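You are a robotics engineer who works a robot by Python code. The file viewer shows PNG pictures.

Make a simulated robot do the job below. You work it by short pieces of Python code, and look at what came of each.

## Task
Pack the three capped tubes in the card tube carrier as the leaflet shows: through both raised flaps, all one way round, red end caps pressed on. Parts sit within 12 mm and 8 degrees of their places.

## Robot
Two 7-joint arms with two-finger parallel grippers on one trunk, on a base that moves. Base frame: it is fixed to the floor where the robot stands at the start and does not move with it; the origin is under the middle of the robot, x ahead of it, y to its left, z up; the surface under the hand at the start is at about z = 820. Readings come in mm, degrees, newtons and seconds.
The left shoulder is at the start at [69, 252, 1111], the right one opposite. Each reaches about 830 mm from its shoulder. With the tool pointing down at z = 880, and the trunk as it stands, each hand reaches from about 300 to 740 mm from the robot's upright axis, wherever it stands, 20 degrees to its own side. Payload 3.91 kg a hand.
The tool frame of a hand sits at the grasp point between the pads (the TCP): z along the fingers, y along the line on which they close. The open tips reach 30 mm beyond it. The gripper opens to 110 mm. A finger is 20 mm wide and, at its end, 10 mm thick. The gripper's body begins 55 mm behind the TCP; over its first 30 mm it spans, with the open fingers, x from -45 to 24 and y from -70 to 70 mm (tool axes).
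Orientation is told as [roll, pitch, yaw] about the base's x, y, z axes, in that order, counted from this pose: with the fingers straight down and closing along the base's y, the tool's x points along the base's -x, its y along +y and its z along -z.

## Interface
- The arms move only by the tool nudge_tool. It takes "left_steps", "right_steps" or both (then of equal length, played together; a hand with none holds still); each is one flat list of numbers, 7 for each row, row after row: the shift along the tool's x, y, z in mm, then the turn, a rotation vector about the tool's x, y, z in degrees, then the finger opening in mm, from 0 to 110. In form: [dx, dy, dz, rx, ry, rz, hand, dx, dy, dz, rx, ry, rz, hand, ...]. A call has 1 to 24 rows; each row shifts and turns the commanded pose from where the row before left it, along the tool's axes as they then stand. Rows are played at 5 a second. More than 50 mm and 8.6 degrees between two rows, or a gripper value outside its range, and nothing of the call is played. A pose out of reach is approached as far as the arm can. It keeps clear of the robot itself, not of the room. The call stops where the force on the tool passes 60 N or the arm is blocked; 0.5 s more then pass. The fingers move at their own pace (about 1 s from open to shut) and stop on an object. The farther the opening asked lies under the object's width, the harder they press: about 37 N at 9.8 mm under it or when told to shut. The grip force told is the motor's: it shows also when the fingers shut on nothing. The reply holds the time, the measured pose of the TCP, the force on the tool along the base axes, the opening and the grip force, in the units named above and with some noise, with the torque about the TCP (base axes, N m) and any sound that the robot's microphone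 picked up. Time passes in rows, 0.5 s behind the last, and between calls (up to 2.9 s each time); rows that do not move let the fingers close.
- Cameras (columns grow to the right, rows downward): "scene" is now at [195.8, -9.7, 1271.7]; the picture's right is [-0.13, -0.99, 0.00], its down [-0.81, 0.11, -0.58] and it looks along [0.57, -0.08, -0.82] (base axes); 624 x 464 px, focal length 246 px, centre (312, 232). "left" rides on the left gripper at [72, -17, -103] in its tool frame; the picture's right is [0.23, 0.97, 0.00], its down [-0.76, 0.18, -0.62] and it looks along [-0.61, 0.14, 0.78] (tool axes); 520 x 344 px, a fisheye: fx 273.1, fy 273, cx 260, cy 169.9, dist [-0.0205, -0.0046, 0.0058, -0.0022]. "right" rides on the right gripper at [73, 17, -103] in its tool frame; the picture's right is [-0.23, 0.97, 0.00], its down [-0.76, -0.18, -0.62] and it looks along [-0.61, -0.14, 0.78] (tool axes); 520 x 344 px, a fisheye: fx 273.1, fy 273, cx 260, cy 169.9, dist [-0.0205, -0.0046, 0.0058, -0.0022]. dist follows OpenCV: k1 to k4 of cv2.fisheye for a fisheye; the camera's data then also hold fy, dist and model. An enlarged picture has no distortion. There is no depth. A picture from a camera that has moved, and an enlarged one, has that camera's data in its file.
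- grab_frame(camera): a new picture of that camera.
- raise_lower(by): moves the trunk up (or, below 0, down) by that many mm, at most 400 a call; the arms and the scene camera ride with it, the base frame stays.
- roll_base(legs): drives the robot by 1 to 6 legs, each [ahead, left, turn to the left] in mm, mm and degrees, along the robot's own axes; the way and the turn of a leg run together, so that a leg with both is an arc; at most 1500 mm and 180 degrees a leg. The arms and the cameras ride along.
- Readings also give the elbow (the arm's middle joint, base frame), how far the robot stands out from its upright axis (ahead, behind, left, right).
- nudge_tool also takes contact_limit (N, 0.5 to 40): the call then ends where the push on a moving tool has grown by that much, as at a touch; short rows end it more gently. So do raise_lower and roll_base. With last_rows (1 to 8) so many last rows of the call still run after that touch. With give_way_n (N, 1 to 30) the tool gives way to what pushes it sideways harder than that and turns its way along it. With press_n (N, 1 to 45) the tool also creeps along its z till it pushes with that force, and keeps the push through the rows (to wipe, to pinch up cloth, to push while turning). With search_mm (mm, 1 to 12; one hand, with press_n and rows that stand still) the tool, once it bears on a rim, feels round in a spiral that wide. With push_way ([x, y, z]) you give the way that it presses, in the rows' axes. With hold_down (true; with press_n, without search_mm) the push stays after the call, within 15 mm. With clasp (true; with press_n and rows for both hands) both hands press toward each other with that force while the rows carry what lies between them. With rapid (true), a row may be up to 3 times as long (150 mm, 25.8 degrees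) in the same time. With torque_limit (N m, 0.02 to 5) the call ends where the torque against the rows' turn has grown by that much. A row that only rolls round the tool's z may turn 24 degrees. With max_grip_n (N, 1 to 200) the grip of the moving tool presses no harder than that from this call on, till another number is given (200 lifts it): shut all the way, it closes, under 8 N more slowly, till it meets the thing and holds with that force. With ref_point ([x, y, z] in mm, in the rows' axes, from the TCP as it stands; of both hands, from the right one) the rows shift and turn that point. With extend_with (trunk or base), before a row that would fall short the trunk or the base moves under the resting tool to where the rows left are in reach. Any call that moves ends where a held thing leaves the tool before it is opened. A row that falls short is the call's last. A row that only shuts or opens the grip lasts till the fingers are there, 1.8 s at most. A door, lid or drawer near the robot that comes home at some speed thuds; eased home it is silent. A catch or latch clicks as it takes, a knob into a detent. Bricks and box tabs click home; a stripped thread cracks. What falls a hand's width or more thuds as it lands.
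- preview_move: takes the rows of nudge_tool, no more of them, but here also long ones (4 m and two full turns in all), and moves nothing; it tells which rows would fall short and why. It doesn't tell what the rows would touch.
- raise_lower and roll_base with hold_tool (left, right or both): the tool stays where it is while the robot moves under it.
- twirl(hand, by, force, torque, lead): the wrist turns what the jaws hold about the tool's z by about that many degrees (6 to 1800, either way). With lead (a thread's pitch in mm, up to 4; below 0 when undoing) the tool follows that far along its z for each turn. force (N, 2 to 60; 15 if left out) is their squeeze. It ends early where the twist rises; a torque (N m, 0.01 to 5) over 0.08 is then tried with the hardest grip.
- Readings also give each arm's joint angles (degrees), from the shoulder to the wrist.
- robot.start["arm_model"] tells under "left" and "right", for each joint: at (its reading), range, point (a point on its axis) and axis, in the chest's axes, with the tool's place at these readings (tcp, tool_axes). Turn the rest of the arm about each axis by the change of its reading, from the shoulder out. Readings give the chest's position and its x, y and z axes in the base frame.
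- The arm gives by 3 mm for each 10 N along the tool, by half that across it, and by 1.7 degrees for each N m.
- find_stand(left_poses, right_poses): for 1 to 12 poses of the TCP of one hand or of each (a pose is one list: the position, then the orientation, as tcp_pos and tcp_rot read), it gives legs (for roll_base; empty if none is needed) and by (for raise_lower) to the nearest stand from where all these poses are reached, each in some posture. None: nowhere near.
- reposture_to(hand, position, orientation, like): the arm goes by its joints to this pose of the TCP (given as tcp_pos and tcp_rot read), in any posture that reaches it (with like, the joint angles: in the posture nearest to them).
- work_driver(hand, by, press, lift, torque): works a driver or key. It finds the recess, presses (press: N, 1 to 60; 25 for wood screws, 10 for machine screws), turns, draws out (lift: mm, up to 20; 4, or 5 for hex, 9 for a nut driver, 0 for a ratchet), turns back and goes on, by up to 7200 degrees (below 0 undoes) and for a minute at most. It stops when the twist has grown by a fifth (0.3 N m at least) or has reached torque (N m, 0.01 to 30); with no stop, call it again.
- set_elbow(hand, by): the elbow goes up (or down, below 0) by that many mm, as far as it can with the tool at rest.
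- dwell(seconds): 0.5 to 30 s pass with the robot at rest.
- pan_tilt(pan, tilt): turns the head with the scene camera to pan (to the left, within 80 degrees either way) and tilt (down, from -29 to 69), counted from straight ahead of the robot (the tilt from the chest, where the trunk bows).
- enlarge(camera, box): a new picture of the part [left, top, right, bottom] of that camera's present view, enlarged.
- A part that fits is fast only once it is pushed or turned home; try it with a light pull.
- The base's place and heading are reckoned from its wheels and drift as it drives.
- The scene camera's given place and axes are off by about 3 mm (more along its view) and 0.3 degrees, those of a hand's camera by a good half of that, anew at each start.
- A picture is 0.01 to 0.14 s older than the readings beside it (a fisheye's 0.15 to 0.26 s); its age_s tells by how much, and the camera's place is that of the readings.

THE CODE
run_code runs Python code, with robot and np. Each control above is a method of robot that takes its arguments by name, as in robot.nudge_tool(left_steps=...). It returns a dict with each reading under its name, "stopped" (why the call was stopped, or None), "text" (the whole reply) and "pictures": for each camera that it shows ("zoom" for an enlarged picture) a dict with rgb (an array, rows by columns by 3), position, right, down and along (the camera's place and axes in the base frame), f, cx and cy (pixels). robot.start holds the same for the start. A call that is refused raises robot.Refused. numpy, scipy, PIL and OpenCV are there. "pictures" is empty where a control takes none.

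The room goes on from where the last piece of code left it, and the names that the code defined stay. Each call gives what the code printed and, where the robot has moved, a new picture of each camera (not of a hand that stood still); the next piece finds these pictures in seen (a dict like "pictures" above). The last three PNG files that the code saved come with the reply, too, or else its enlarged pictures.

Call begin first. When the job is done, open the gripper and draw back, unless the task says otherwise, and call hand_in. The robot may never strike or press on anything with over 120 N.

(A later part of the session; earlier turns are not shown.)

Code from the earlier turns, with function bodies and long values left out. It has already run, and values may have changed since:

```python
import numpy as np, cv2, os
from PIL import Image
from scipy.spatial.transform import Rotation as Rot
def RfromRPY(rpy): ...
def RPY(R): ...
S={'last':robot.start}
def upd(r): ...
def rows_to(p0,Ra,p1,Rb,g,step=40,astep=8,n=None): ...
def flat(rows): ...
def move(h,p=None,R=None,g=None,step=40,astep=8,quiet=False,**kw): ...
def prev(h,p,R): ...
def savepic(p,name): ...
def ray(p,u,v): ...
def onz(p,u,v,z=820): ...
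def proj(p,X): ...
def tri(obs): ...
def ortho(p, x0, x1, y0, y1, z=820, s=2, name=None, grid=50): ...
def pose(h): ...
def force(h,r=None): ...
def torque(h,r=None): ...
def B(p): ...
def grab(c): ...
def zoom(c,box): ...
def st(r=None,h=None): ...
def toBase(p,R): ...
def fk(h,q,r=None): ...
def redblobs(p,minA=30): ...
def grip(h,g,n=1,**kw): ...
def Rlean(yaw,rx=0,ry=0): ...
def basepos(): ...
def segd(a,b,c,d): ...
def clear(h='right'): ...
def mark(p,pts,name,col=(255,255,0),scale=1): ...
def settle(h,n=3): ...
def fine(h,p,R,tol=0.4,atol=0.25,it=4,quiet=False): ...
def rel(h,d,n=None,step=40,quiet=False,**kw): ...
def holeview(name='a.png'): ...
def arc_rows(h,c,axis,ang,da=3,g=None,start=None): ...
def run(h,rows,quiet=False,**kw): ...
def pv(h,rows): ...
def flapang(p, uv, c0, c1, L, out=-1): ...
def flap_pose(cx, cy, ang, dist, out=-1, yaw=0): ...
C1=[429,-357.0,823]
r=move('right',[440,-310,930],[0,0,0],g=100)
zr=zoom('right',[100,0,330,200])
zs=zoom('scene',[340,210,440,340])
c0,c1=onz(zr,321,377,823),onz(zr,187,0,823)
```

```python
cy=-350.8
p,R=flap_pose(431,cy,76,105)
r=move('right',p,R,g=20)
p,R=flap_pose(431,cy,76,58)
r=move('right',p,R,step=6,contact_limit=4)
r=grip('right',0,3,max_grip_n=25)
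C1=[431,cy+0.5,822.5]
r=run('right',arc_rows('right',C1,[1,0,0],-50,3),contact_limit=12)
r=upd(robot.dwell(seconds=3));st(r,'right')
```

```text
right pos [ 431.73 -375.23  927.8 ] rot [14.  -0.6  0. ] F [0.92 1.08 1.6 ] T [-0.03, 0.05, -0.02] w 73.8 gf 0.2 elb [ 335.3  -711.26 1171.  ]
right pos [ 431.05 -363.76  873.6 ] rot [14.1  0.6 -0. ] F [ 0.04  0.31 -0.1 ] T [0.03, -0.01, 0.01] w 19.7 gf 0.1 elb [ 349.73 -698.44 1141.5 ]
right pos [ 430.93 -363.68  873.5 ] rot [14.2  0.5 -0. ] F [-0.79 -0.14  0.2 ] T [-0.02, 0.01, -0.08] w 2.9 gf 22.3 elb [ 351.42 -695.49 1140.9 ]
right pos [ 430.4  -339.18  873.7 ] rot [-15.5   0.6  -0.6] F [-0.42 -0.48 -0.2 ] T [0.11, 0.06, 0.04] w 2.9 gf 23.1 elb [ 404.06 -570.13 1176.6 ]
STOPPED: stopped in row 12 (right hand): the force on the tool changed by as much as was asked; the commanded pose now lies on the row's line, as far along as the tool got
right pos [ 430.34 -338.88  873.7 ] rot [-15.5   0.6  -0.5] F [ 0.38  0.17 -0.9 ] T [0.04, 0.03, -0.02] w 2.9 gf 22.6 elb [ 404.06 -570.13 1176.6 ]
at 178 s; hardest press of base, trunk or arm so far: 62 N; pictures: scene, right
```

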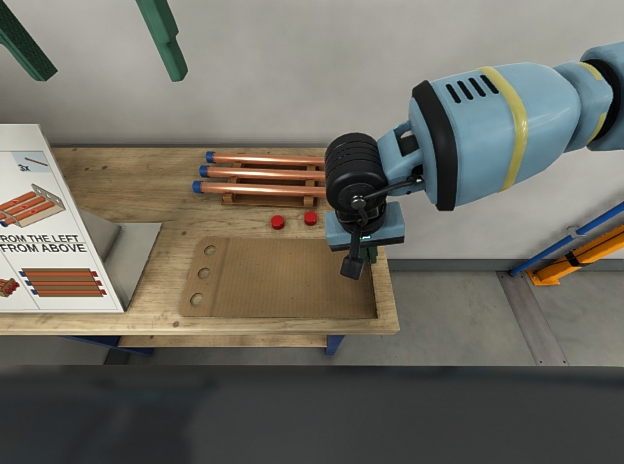

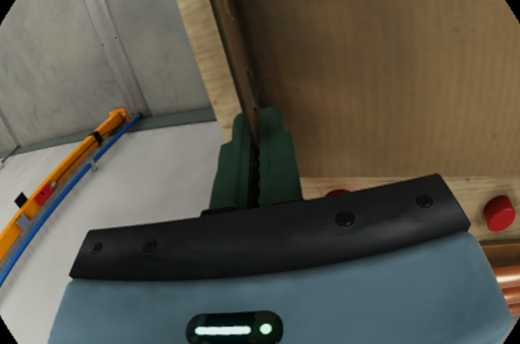

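```python
def fresh(): return upd(robot.dwell(seconds=0.5))
_move=move
def move(h,*a,**k):
    fresh(); return _move(h,*a,**k)
_rel=rel
def rel(h,*a,**k):
    fresh(); return _rel(h,*a,**k)
r=rel('right',[0,0,2])
fresh()
C1=[431,-352.5,824]
r=run('right',arc_rows('right',C1,[1,0,0],-21,1.5),contact_limit=12)
r=upd(robot.dwell(seconds=3));st(r,'right')
print(r['trunk travel left (down, up)'],r['chest position'])
```

```text
right pos [ 430.61 -338.12  875.4 ] rot [-15.5   0.6  -0.5] F [-0.22 -0.45  0.6 ] T [0.04, -0.0, -0.02] w 2.9 gf 22.2 elb [ 404.14 -571.13 1176.8 ]
right pos [ 433.29 -320.04  867.8 ] rot [-36.7   0.5  -0.7] F [ 0.72 -0.07  0.2 ] T [0.1, 0.04, 0.01] w 2.9 gf 22.8 elb [ 417.13 -476.83 1166.8 ]
right pos [ 433.25 -320.35  867.8 ] rot [-36.7   0.5  -0.7] F [ 0.05 -0.3   0.  ] T [0.09, 0.01, -0.03] w 2.9 gf 22.9 elb [ 417.13 -476.83 1166.8 ]
[-369.0, 145.0] [27.4, -247.5, 1112.0]
at 186 s; hardest press of base, trunk or arm so far: 62 N; pictures: scene, right
```

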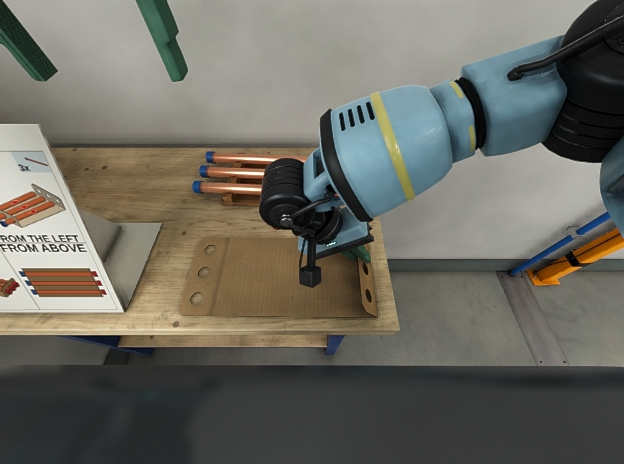

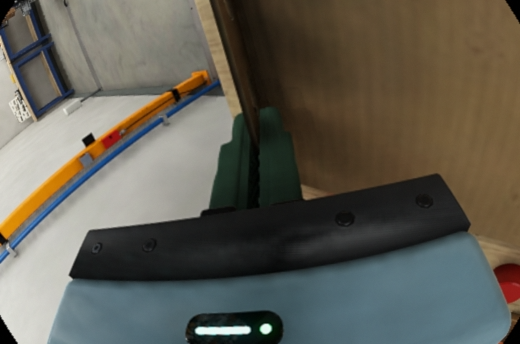

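```python
fresh()
r=run('right',arc_rows('right',C1,[1,0,0],29,3))
r=grip('right',36,3)
p0,R=pose('right')
r=move('right',p0-R[:,2]*55,step=15)
r=move('right',[440,-310,930],[0,0,0],g=100)
robot.dwell(seconds=3)
zr=zoom('right',[100,0,330,200])
zs=zoom('scene',[340,210,440,340])
```

```text
right pos [ 431.81 -346.34  877.1 ] rot [-7.6  0.7 -0.5] F [ 0.57  0.21 -0.3 ] T [0.04, 0.02, -0.02] w 2.9 gf 22.2 elb [ 395.44 -606.28 1169.8 ]
right pos [ 431.64 -345.96  877.5 ] rot [-8.   0.6 -0.5] F [-0.31  0.04  0.5 ] T [-0.03, 0.0, -0.01] w 35.6 gf 0.1 elb [ 395.56 -604.73 1171.4 ]
right pos [ 431.94 -338.69  931.8 ] rot [-7.9  0.6 -0.5] F [-0.15  1.4   0.4 ] T [0.03, 0.02, 0.0] w 35.6 gf 0.1 elb [ 389.37 -604.75 1194.1 ]
right pos [ 439.74 -309.2   928.2 ] rot [ 0.1 -0.2  0.2] F [0.53 1.01 0.  ] T [-0.0, 0.01, 0.0] w 99.7 gf 0.0 elb [ 391.51 -608.12 1189.8 ]
at 196 s; hardest press of base, trunk or arm so far: 62 N; pictures: scene, right, 219_zoom.png, 220_zoom.png
```

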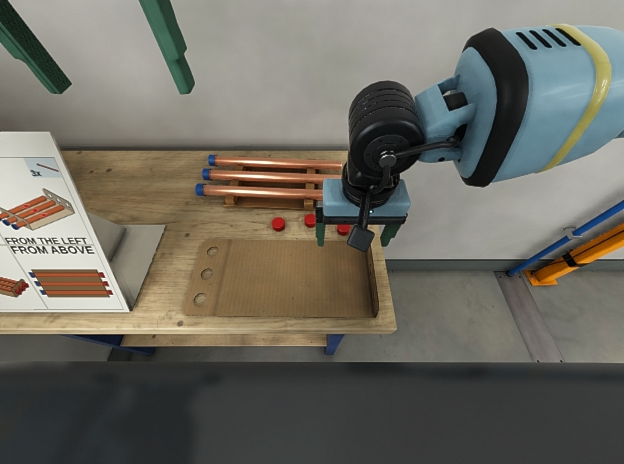

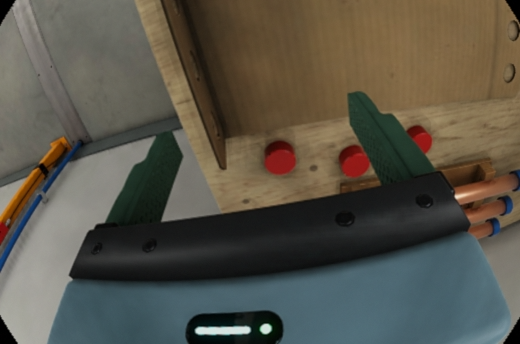

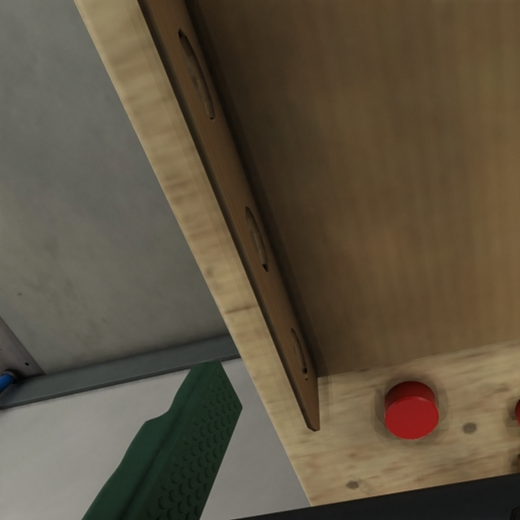

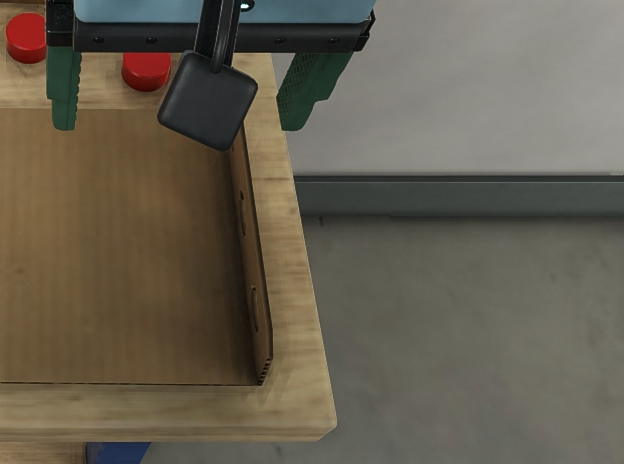

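```python
c0,c1=onz(zs,226,150,823),onz(zs,258,385,823);print(c0,c1)
print(flapang(zs,(243,125),c0,c1,59),flapang(zs,(271,330),c0,c1,59))
c0,c1=onz(zr,317,377,823),onz(zr,184,0,823);print(c0,c1)
print(flapang(zr,(311,428),c0,c1,59),flapang(zr,(143,0),c0,c1,59))
for uv in [(197,75),(257,238),(299,351)]: print(flapang(zr,uv,c0,c1,31))
zs=zoom('scene',[165,225,265,325])
ortho(zs,320,510,-100,30,z=823,s=4,name='a.png',grid=10)
```

```text
[ 458.04 -349.75  823.  ] [ 325.15 -349.8   823.  ]
[(94.0, array([ 440.5, -345.6,  881.9])), (-63.2, array([ 505.5, -376.3,  770.3]))] [(95.3, array([ 334.5, -344.4,  881.7])), (-64.8, array([ 369.3, -374.9,  769.6]))]
[ 486.81 -352.22  823.  ] [ 337.52 -351.03  823.  ]
[(96.3, array([ 475.8, -345.7,  881.6])), (-59.0, array([ 555.7, -383.2,  772.5]))] [(96.4, array([ 343.4, -344.5,  881.6])), (-59.2, array([ 326.9, -381.2,  772.3]))]
[(98.2, array([ 358. , -346.8,  853.7])), (-65.2, array([ 355.3, -364.2,  794.9]))]
[(98.3, array([ 406.7, -347.1,  853.7])), (-65.3, array([ 420.2, -364.6,  794.8]))]
[(98.7, array([ 454.8, -347.3,  853.6])), (-65.9, array([ 484.1, -364.9,  794.7]))]
at 196 s; hardest press of base, trunk or arm so far: 62 N; pictures: a.png
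```

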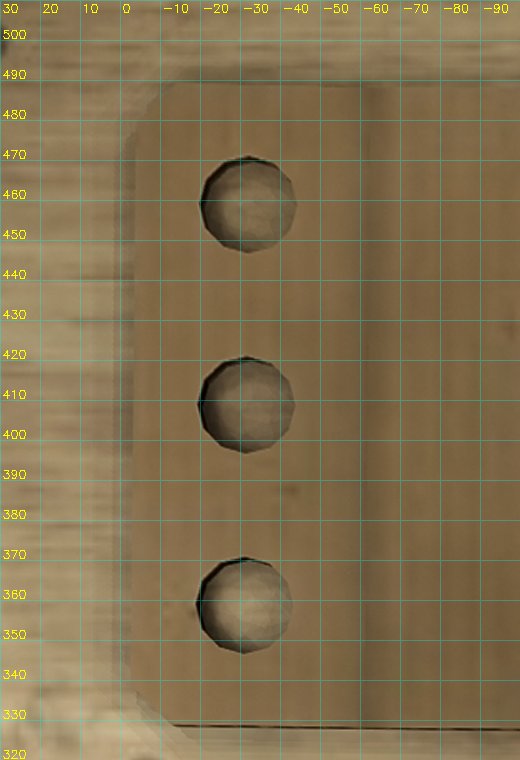

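```python
r=move('left',[430,150,1190],[0,0,0]);print(r['stands out'])
r=prev('right',[420,-13,900],[0,0,0])
r=move('right',[420,-150,925],[0,0,0],g=27,quiet=True)
r=move('right',[420,-13,875],[0,0,0]);clear()
z=zoom('right',[180,20,360,170])
ortho(z,370,450,-70,20,z=823.5,s=8,name='a.png',grid=5)
```

```text
left pos [ 431.09  147.85 1189.8 ] rot [-0.2  0.1 -0.3] F [ 0.19 -0.47 -0.1 ] T [0.01, 0.01, -0.01] w 109.9 gf 0.0 elb [ 203.73  303.67 1235.7 ]
[470.0, 298.0, 612.0, 436.0]
right hand would fall short: row 3 (row 3: the arm would meet the robot's body; short by 50.0 mm and 0.0 degrees; no clear posture reaches the last pose from here; it does with the base 71.0 mm ahead and 71.0 to the left; it does with the tool turned by [15.0, -3.0, 0.0] degrees about the base axes; with extend_with the robot looks for a place from which the rows are in reach)
right pos [420.6  -59.25 892.3 ] rot [-0.2  0.2  0.1] F [-0.77  0.88 -0.3 ] T [-0.0, 0.01, 0.01] w 27.1 gf 0.0 elb [ 394.23 -365.34 1088.  ]
  >> right hand out of reach, approached as far as the arm can: row 3 (row 3: the arm would meet the robot's body; short by 12.0 mm and 0.0 degrees)
clear {'upper': 456, 'fore': 152, 'hand': 142} wrist [ 421.15  -57.78 1083.9 ] elbow [ 395.24 -365.28 1087.15]
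at 203 s; hardest press of base, trunk or arm so far: 62 N; pictures: scene, right, left, a.png
```

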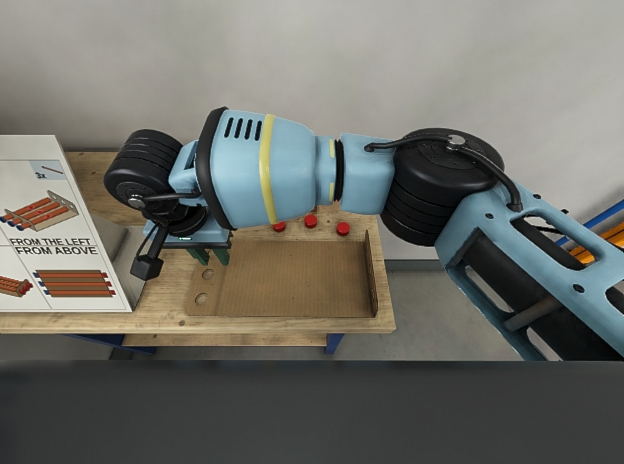

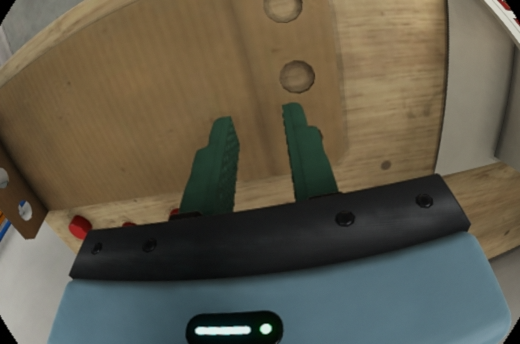

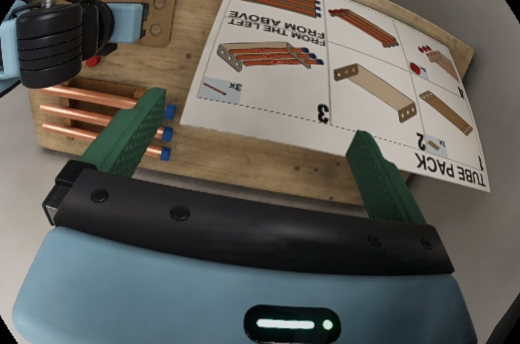

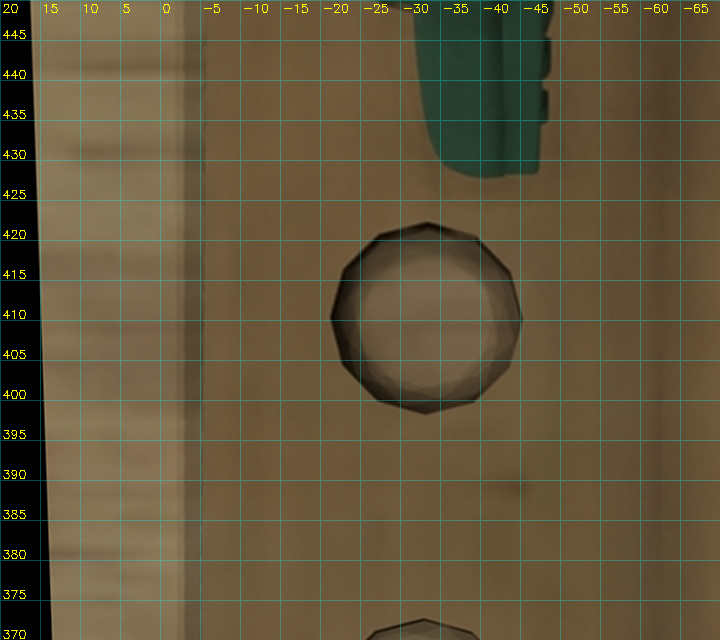

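```python
r=upd(robot.roll_base(legs=[[40,95,0]],hold_tool='right'));st(r);print(basepos(),r['stands out'])
r=move('right',[420,-15,872],[0,0,0]);clear()
z=zoom('right',[180,20,360,170])
ortho(z,370,450,-70,20,z=823.5,s=8,name='a.png',grid=5)
```

```text
left pos [ 473.14  241.68 1188.6 ] rot [0. 0. 0.] F [0.42 0.48 0.7 ] T [-0.02, 0.01, -0.02] w 109.9 gf 0.1 elb [ 245.33  397.21 1237.1 ]
right pos [421.32 -62.57 891.7 ] rot [-0.1  0.1  0.1] F [-0.5 -0.6  0.4] T [-0.01, 0.02, -0.01] w 27.1 gf 0.1 elb [ 456.71 -366.78 1076.7 ]
[np.float64(60.833611404616825), np.float64(-147.54227097165094), 0.0] [465.0, 297.0, 613.0, 307.0]
right pos [419.35 -13.62 873.7 ] rot [-0.2  0.2  0.1] F [-0.05  0.3   0.2 ] T [-0.01, -0.02, 0.01] w 27.1 gf 0.0 elb [ 450.63 -319.81 1063.  ]
clear {'upper': 405, 'fore': 107, 'hand': 98} wrist [ 420.98  -13.59 1062.74] elbow [ 450.28 -320.83 1061.53]
at 207 s; hardest press of base, trunk or arm so far: 62 N; pictures: scene, right, left, a.png
```

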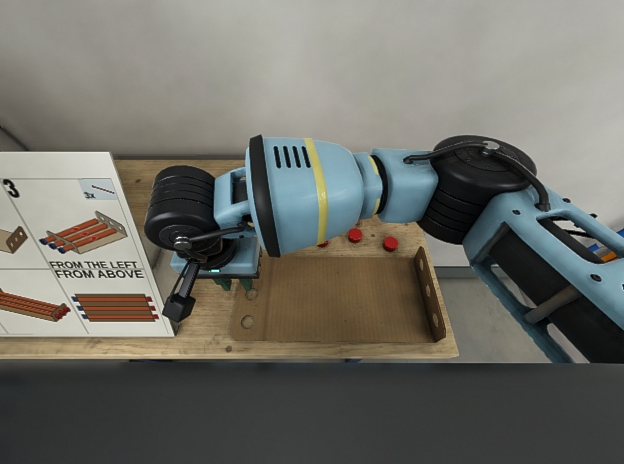

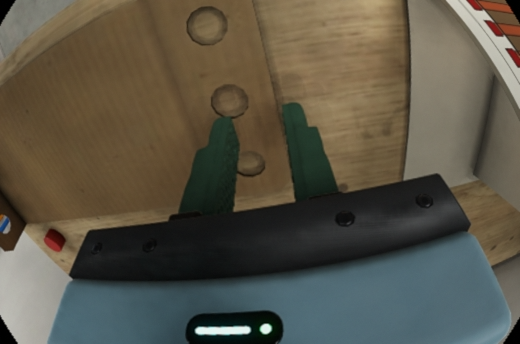

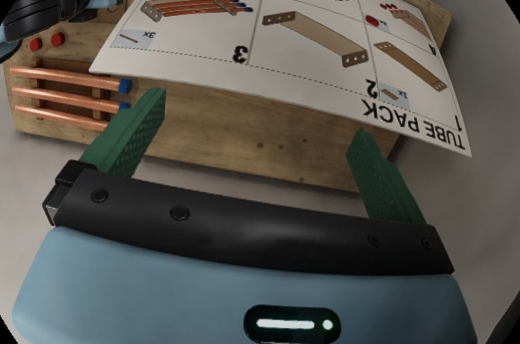

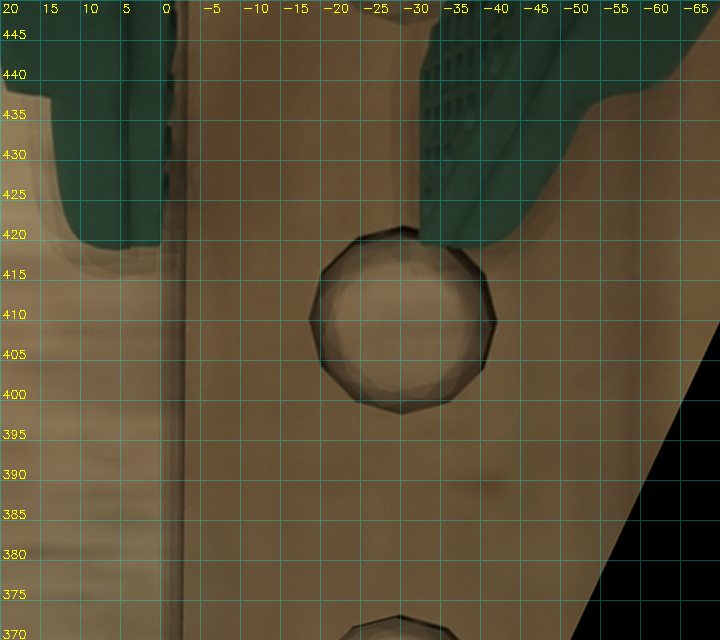

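```python
r=move('right',[408.5,-11.8,858],[0,0,0])
fine('right',[408.5,-11.8,856],[0,0,0])
def holeview2(c,name='a.png'):
    u,v=proj(grab('right'),[c[0],c[1],823.5])
    z=zoom('right',[u-36,v-33,u+36,v+33])
    im=ortho(z,c[0]-22,c[0]+22,c[1]-22,c[1]+22,z=823.5,s=16,grid=5)
    im=np.clip(im*1.3,0,255).astype(np.uint8)
    p0,R=pose('right');w=S['last']['right_grip_width']/2
    for X in [p0+R@np.array([x,y,30]) for x in(10,-10) for y in(-w-10,-w,w,w+10)]:
        cv2.drawMarker(im,(int((c[1]+22-X[1])*16),int((c[0]+22-X[0])*16)),(255,0,0),cv2.MARKER_CROSS,11,1)
    Image.fromarray(im).save(name)
holeview2([410,-30])
```

```text
right pos [408.31 -11.07 857.9 ] rot [-0.1  0.1 -0. ] F [ 0.41 -0.03 -0.3 ] T [-0.02, -0.02, 0.01] w 27.1 gf 0.1 elb [ 447.17 -320.34 1053.1 ]
right pos [410.37 -10.7  856.3 ] rot [ 0.1 -0.3  0.2] F [ 0.07 -0.39 -0.6 ] T [-0.01, 0.03, -0.01] w 27.1 gf 0.0 elb [ 447.56 -319.66 1051.3 ]
at 214 s; hardest press of base, trunk or arm so far: 62 N; pictures: scene, right, a.png
```

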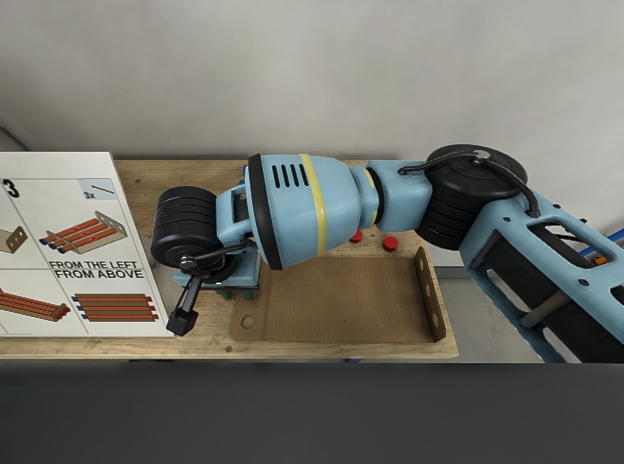

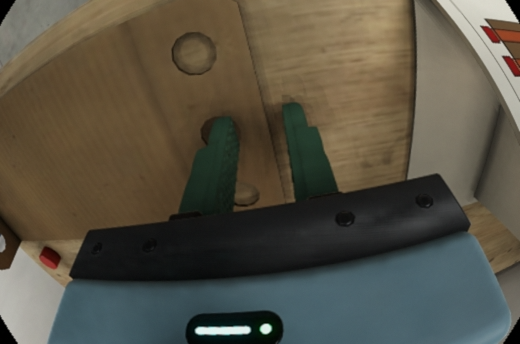

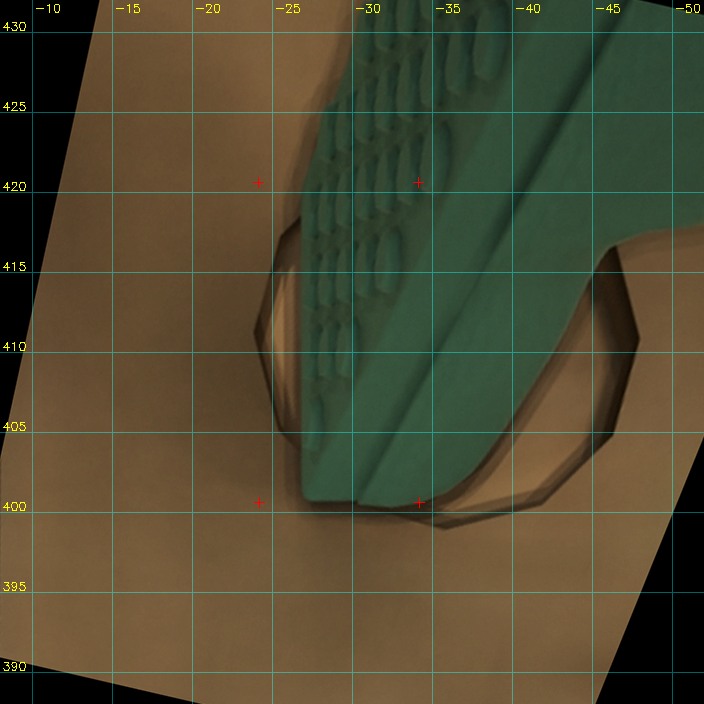

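```python
for i in range(4):
    r=fresh();p=grab('right');print(pose('right')[0],RPY(pose('right')[1]),p['position'],onz(p,194,52,823.5),r['robot x, y, heading'],r['chest position'])
r=rel('right',[0.8,-5.2,0])
fresh()
holeview2([410,-34])
```

```text
[410.37 -10.7  856.4 ] [ 0.1 -0.3  0.2] [336.29   4.07 958.3 ] [360.29 -35.04 823.5 ] [33.3, -156.0, -10.4] [83.3, -164.2, 1120.8]
[410.37 -10.7  856.3 ] [ 0.1 -0.3  0.2] [336.29   4.07 958.3 ] [360.27 -35.05 823.5 ] [33.3, -156.0, -10.4] [83.3, -164.2, 1120.8]
[410.27 -10.71 856.3 ] [ 0.1 -0.3  0.2] [336.29   4.07 958.3 ] [360.26 -35.04 823.5 ] [33.3, -156.0, -10.4] [83.3, -164.2, 1120.8]
[410.27 -10.71 856.3 ] [ 0.1 -0.3  0.2] [336.29   4.07 958.3 ] [360.27 -35.04 823.5 ] [33.3, -156.0, -10.4] [83.3, -164.2, 1120.8]
right pos [410.08 -17.97 855.5 ] rot [ 0.1 -0.3  0.2] F [ 0.3   0.56 -0.6 ] T [-0.01, 0.05, 0.0] w 27.1 gf 0.1 elb [ 447.51 -326.58 1051.3 ]
at 218 s; hardest press of base, trunk or arm so far: 62 N; pictures: scene, right, a.png
```

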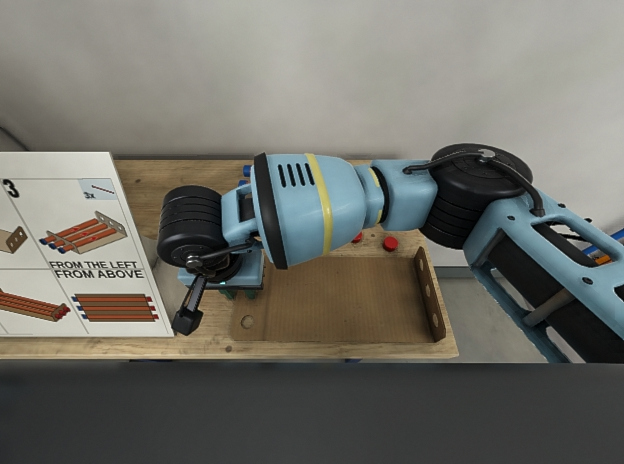

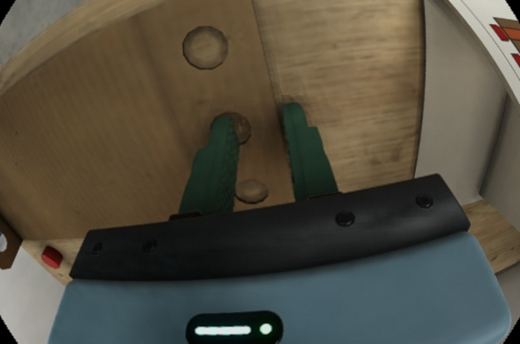

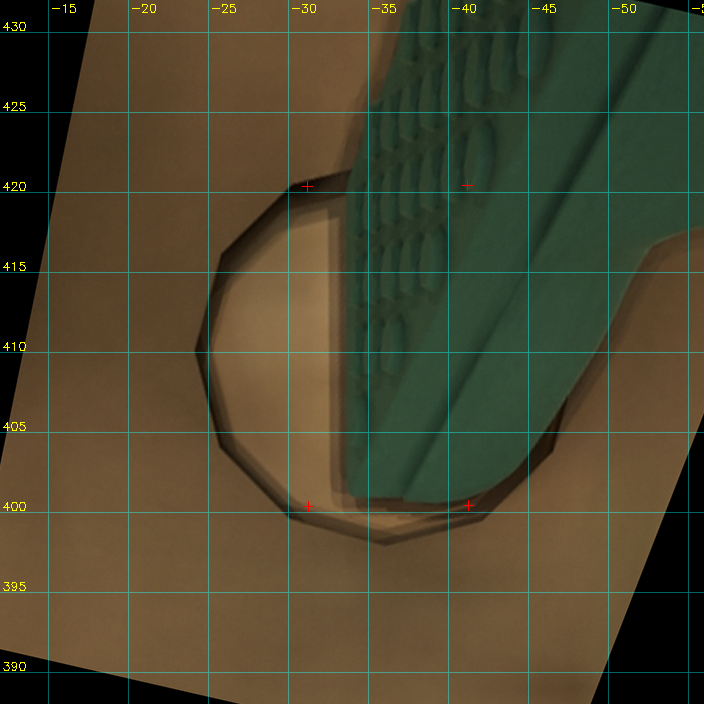

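```python
r=rel('right',[0,0.6,-9],n=9,contact_limit=3)
fresh();st(None,'right')
holeview2([410,-34])
```

```text
right pos [409.71 -17.63 850.1 ] rot [-0.  -0.3  0.2] F [ 0.43 -0.12 -0.8 ] T [-0.01, 0.02, -0.01] w 27.1 gf 0.1 elb [ 450.23 -321.51 1050.7 ]
STOPPED: stopped in row 7 (right hand): the force on the tool changed by as much as was asked; the commanded pose now lies on the row's line, as far along as the tool got
right pos [409.71 -17.63 850.1 ] rot [ 0.1 -0.3  0.2] F [ 0.72  1.05 -0.6 ] T [0.03, -0.01, -0.03] w 27.1 gf 0.1 elb [ 450.23 -321.51 1050.7 ]
at 221 s; hardest press of base, trunk or arm so far: 62 N; pictures: scene, right, a.png
```

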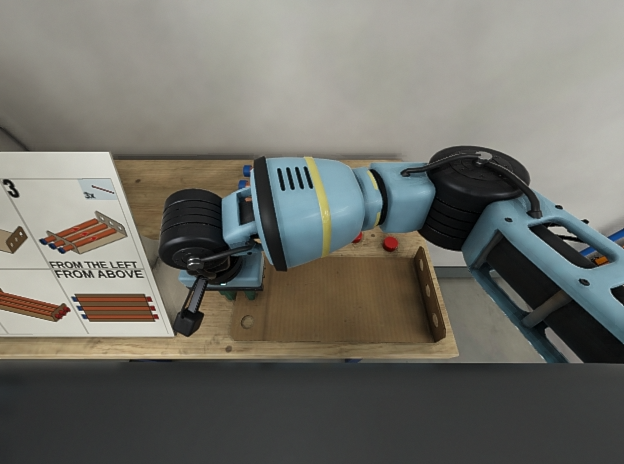

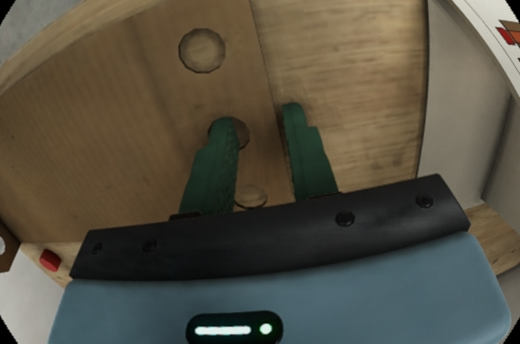

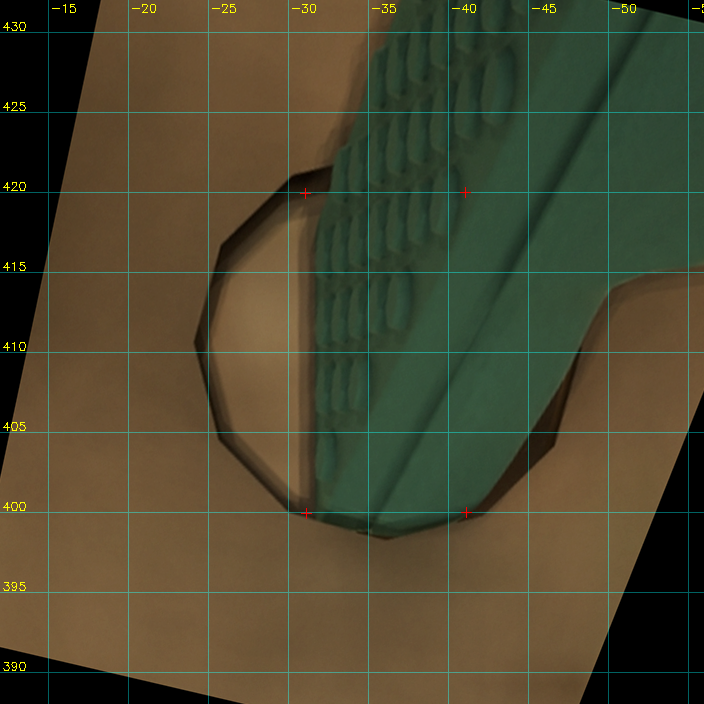

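```python
r=grip('right',0,3,max_grip_n=30)
r=rel('right',[0,0,2],n=2)
r=rel('right',[0,-60,0],step=8)
fresh();p0,R=pose('right')
C2=[p0[0],p0[1]-50.5,823.5];print(C2,p0)
pv('right',arc_rows('right',C2,[1,0,0],68,4))
z=zoom('right',[100,10,330,200])
ortho(z,340,480,-160,-50,z=p0[2]-27,s=5,name='a.png',grid=10)
```

```text
right pos [409.73 -17.73 850.1 ] rot [-0.  -0.3  0.2] F [ 0.61  0.01 -0.6 ] T [-0.08, -0.02, 0.03] w 19.6 gf 27.8 elb [ 450.23 -321.51 1050.7 ]
right pos [409.37 -16.88 851.1 ] rot [ 0.1 -0.3  0.2] F [-0.42 -0.48 -0.2 ] T [-0.02, -0.02, -0.01] w 19.6 gf 28.3 elb [ 451.35 -322.62 1051.1 ]
right pos [408.75 -76.06 851.8 ] rot [ 0.1 -0.3  0.2] F [ 0.05 -0.3  -0.6 ] T [0.04, -0.04, -0.02] w 19.6 gf 27.8 elb [ 454.2 -383.  1050.9]
[np.float64(408.84430424815224), np.float64(-126.54508454755162), 823.5] [408.84 -76.05 851.8 ]
every row is in reach
at 226 s; hardest press of base, trunk or arm so far: 62 N; pictures: scene, right, a.png
```

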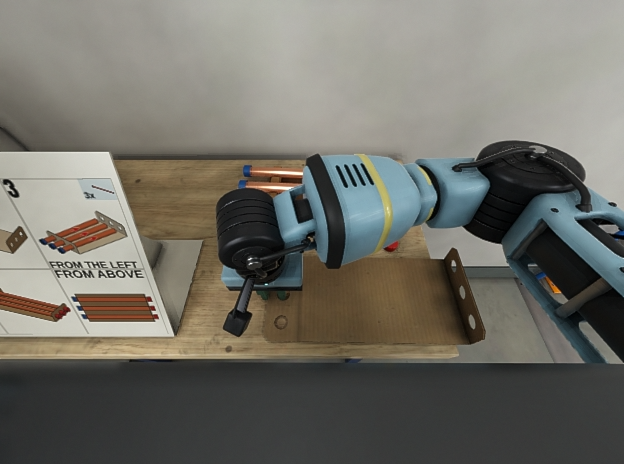

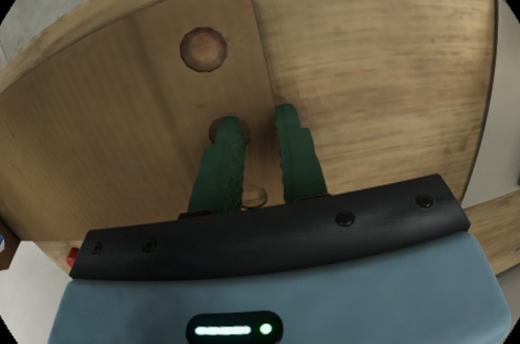

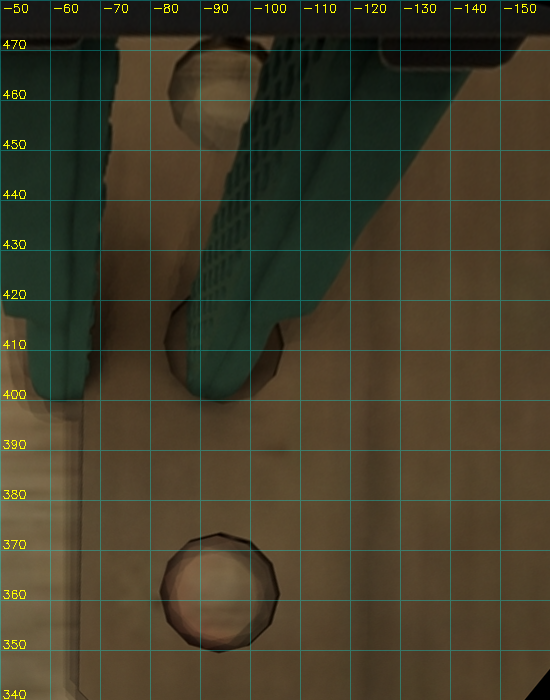

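```python
fresh()
r=run('right',arc_rows('right',C2,[1,0,0],40,2),contact_limit=10);clear()
if not r['stopped']:
    r=run('right',arc_rows('right',C2,[1,0,0],16,2),contact_limit=10);clear()
```

```text
right pos [ 409.61 -106.81  877.4 ] rot [39.8 -0.4 -0.1] F [0.2  0.04 0.5 ] T [-0.13, -0.11, 0.05] w 19.7 gf 27.7 elb [ 410.12 -535.56  994.4 ]
clear {'upper': 573, 'fore': 315, 'hand': 227} wrist [ 408.64 -229.02 1023.3 ] elbow [ 409.   -535.98  991.15]
right pos [ 409.85 -121.41  880.3 ] rot [55.8 -0.4 -0.3] F [0.93 0.48 0.9 ] T [-0.15, -0.06, -0.01] w 19.7 gf 27.6 elb [ 364.63 -584.07  969.3 ]
clear {'upper': 580, 'fore': 364, 'hand': 253} wrist [ 408.49 -280.02  986.63] elbow [ 365.63 -584.99  966.4 ]
at 233 s; hardest press of base, trunk or arm so far: 62 N; pictures: scene, right
```

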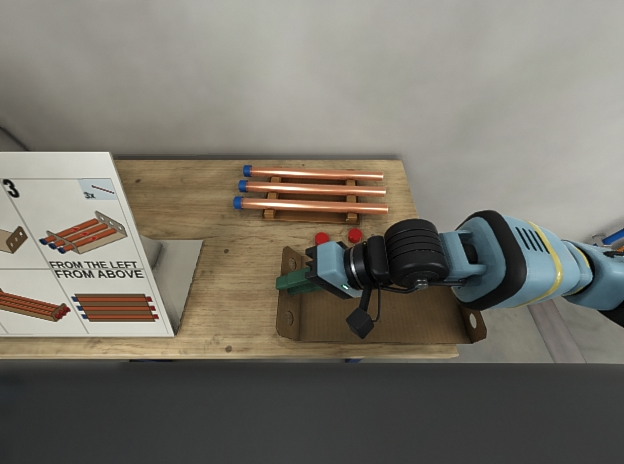

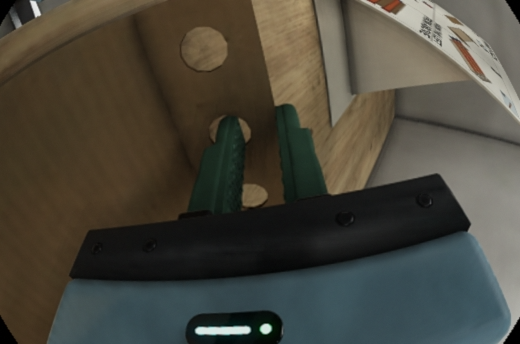

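```python
r=upd(robot.set_elbow(hand='right',by=130));st(r,'right');clear()
fresh()
r=run('right',arc_rows('right',C2,[1,0,0],13,1.5),contact_limit=6);clear()
r=upd(robot.dwell(seconds=1));st(r,'right')
```

```text
right pos [ 409.32 -121.3   879.9 ] rot [56.2 -0.4 -0.3] F [0.18 0.13 0.7 ] T [-0.12, -0.07, 0.02] w 19.9 gf 28.1 elb [ 419.92 -566.81 1100.3 ]
clear {'upper': 579, 'fore': 364, 'hand': 252} wrist [ 407.86 -279.51  986.23] elbow [ 417.84 -566.29 1099.89]
right pos [ 409.51 -133.98  880.2 ] rot [68.9 -0.4 -0.2] F [ 0.19 -0.47  0.7 ] T [-0.08, -0.05, -0.05] w 19.7 gf 27.9 elb [ 387.7  -598.44 1053.6 ]
clear {'upper': 579, 'fore': 395, 'hand': 271} wrist [ 408.44 -311.41  948.12] elbow [ 388.53 -601.05 1052.85]
right pos [ 409.61 -133.96  880.2 ] rot [68.9 -0.4 -0.2] F [0.9  0.06 0.5 ] T [-0.04, -0.01, 0.03] w 19.7 gf 27.6 elb [ 387.7  -598.44 1053.6 ]
at 238 s; hardest press of base, trunk or arm so far: 62 N; pictures: scene, right
```

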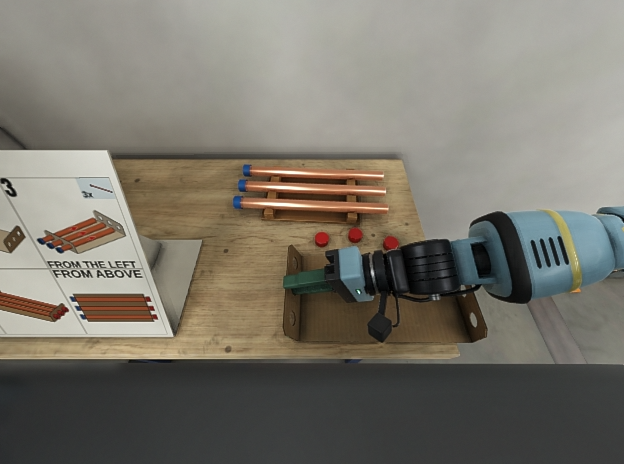

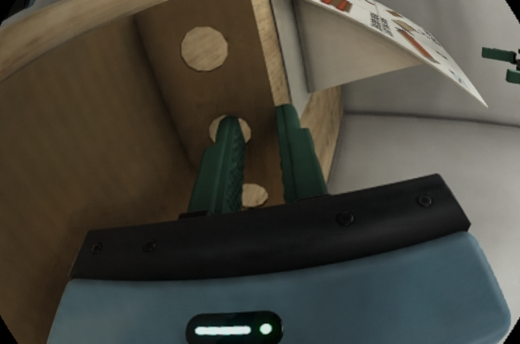

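```python
r=run('right',arc_rows('right',C2,[1,0,0],-24,3))
r=grip('right',25,3)
p0,R=pose('right')
r=move('right',p0-R[:,2]*20,step=5)
r=move('right',[420,-140,940],[0,0,0],quiet=True)
r=move('right',[440,-140,930],[0,0,0],g=90)
fresh()
zr=zoom('right',[200,0,420,190])
zs=zoom('scene',[240,235,350,355])
```

```text
right pos [ 409.34 -109.2   878.  ] rot [45.  -0.4 -0.2] F [-0.97 -0.28  0.1 ] T [-0.03, 0.0, -0.02] w 19.7 gf 28.1 elb [ 438.3  -522.36 1139.7 ]
right pos [ 409.41 -109.59  878.2 ] rot [45.  -0.5 -0.2] F [-0.29  0.46  1.  ] T [-0.01, 0.02, -0.04] w 24.9 gf 0.0 elb [ 438.3  -522.36 1139.7 ]
right pos [ 409.5  -123.91  892.1 ] rot [45.  -0.5 -0.2] F [ 0.83  0.46 -0.4 ] T [0.02, -0.01, -0.02] w 24.9 gf 0.1 elb [ 428.91 -534.35 1167.5 ]
right pos [ 439.22 -140.72  929.8 ] rot [-0.4 -0.2  0.2] F [ 0.22 -0.67  0.3 ] T [-0.04, 0.0, -0.03] w 89.8 gf 0.1 elb [ 417.72 -402.51 1276.2 ]
at 247 s; hardest press of base, trunk or arm so far: 62 N; pictures: scene, right, 301_zoom.png, 302_zoom.png
```

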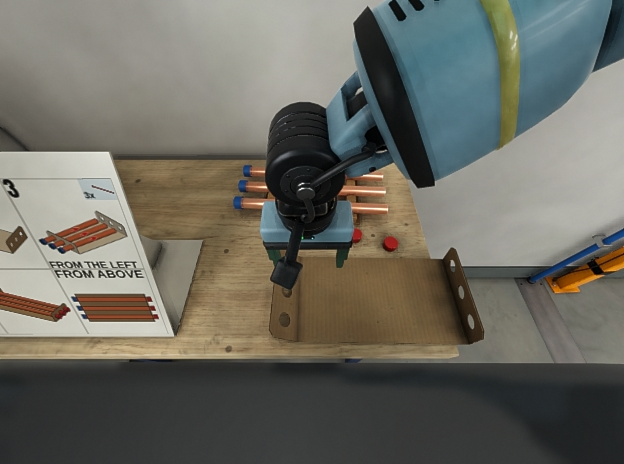

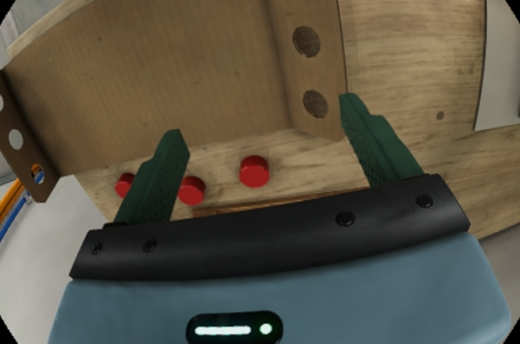

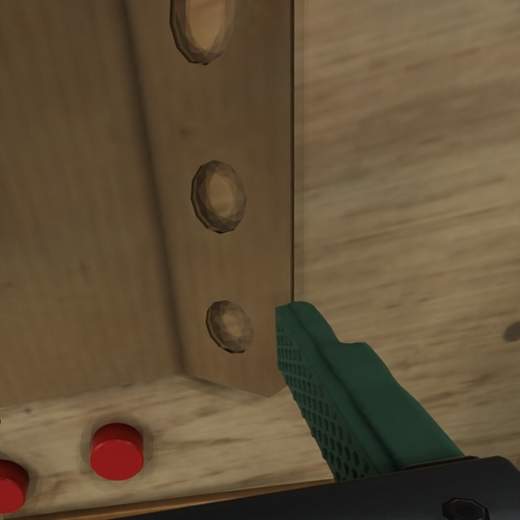

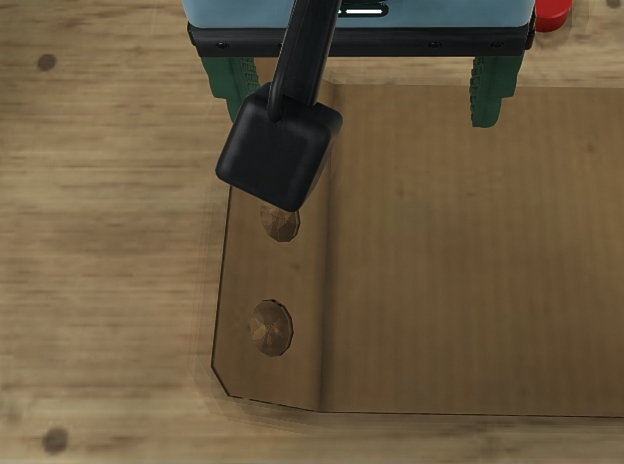

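```python
c0,c1=onz(zs,332,85,823),onz(zs,320,411,823);print(c0,c1)
print(flapang(zs,(212,367),c0,c1,60,1),flapang(zs,(230,185),c0,c1,60,1))
c0,c1=onz(zr,184,374,823),onz(zr,124,0,823);print(c0,c1)
print(flapang(zr,(292,0),c0,c1,60,1),flapang(zr,(293,300),c0,c1,60,1))
for uv in [(218.5,196.5),(229.5,327)]: print(flapang(zr,uv,c0,c1,32,1))
Rl=Rlean(0,-28)
r=prev('right',[432,-75,885],Rl)
```

```text
[ 486.2  -121.81  823.  ] [ 327.21 -120.81  823.  ]
[(46.1, array([336.5, -79.2, 866.2])), (-27.2, array([350.9, -67.6, 795.6]))] [(46.3, array([413.6, -79.9, 866.4])), (-27.5, array([441.7, -68.3, 795.3]))]
[ 490.61 -124.42  823.  ] [ 352.09 -122.64  823.  ]
[(47.1, array([364.5, -82. , 867. ])), (-18.6, array([363.7, -65.9, 803.9]))] [(46.7, array([443.7, -82.6, 866.6])), (-17.9, array([472.7, -67.1, 804.5]))]
[(48.8, array([ 409.6, -102.3,  847.1])), (-35.0, array([419.5, -97.3, 804.6]))]
[(49.1, array([ 458.6, -103.1,  847.2])), (-35.5, array([480. , -98.2, 804.4]))]
every row is in reach
at 247 s; hardest press of base, trunk or arm so far: 62 N; pictures: scene
```

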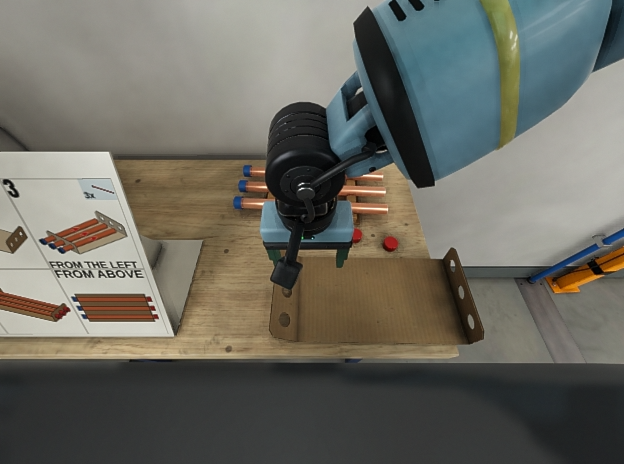

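```python
Rl=Rlean(0,-26,)
Rl=Rot.from_euler('z',0.6,degrees=True).as_matrix()@Rl
pg=np.array([434,-90,874.5])
r=move('right',pg-Rl[:,2]*42,Rl,g=40,step=20,astep=5);clear()
z=zoom('right',[160,20,360,200])
r=move('right',pg,Rl,step=6,contact_limit=4)
r=grip('right',0,4,max_grip_n=20)
r=upd(robot.dwell(seconds=1));st(r,'right')
z=zoom('right',[160,0,360,200])
```

```text
right pos [433.26 -71.16 911.  ] rot [-25.7   0.3   0.5] F [-0.55 -0.31  0.1 ] T [-0.01, -0.03, 0.0] w 42.0 gf 0.1 elb [ 443.17 -292.4  1149.7 ]
clear {'upper': 382, 'fore': 85, 'hand': 85} wrist [ 433.96   11.01 1081.  ] elbow [ 443.74 -290.78 1144.94]
right pos [434.37 -89.36 874.3 ] rot [-26.2   0.3   0.4] F [-0.21  0.06 -0.1 ] T [0.02, 0.0, 0.02] w 39.9 gf 0.0 elb [ 448.5  -304.85 1127.2 ]
right pos [434.89 -89.46 878.  ] rot [-26.9   0.    0.4] F [ 0.13 -1.81 10.2 ] T [-0.55, 0.03, -0.03] w 5.6 gf 18.8 elb [ 449.44 -300.   1128.2 ]
right pos [434.96 -89.25 878.  ] rot [-26.9  -0.1   0.5] F [-0.82 -2.18 10.7 ] T [-0.5, 0.02, -0.01] w 5.6 gf 18.8 elb [ 449.44 -300.   1128.2 ]
at 256 s; hardest press of base, trunk or arm so far: 62 N; pictures: scene, right, 308_zoom.png, 313_zoom.png
```

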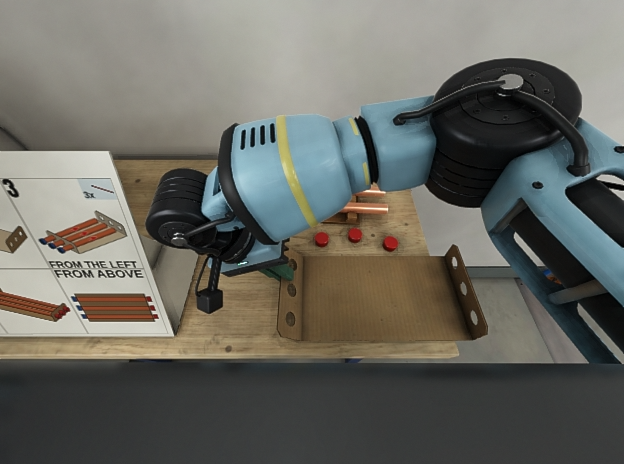

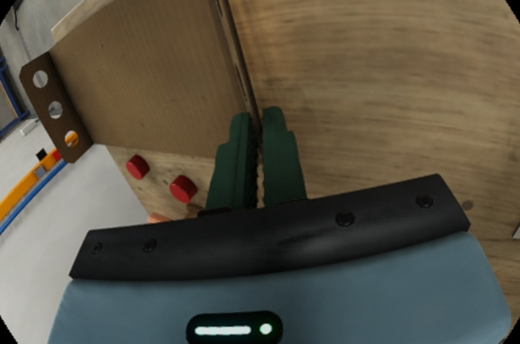

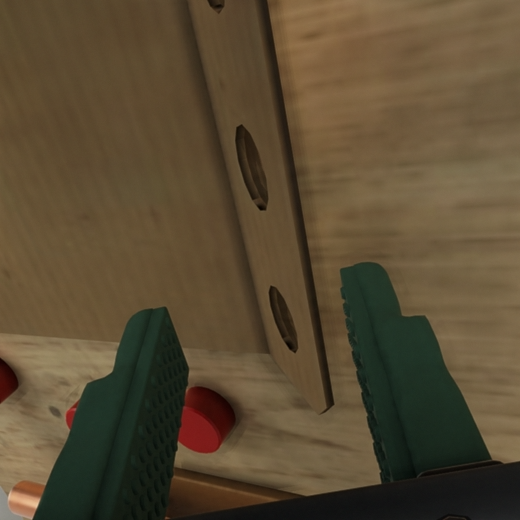

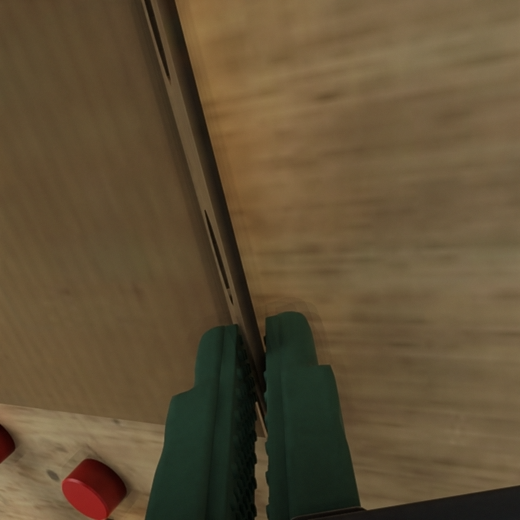

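```python
r=run('right',rows_to(np.zeros(3),pose('right')[1],np.array([0,0,7.]),pose('right')[1],0,n=4))
r=upd(robot.dwell(seconds=1));st(r,'right')
z=zoom('right',[160,0,360,200])
zs=zoom('scene',[250,235,350,355])
```

```text
right pos [433.51 -89.11 883.1 ] rot [-26.5  -0.1   0.5] F [ 0.27 -1.48  2.3 ] T [-0.24, -0.04, -0.02] w 2.8 gf 17.9 elb [ 449.31 -302.05 1131.6 ]
right pos [433.51 -89.11 883.1 ] rot [-26.4  -0.1   0.5] F [ 0.12 -1.2   2.3 ] T [-0.21, -0.02, -0.02] w 2.8 gf 17.7 elb [ 450.13 -299.87 1129.5 ]
at 259 s; hardest press of base, trunk or arm so far: 62 N; pictures: scene, right, 317_zoom.png, 318_zoom.png
```

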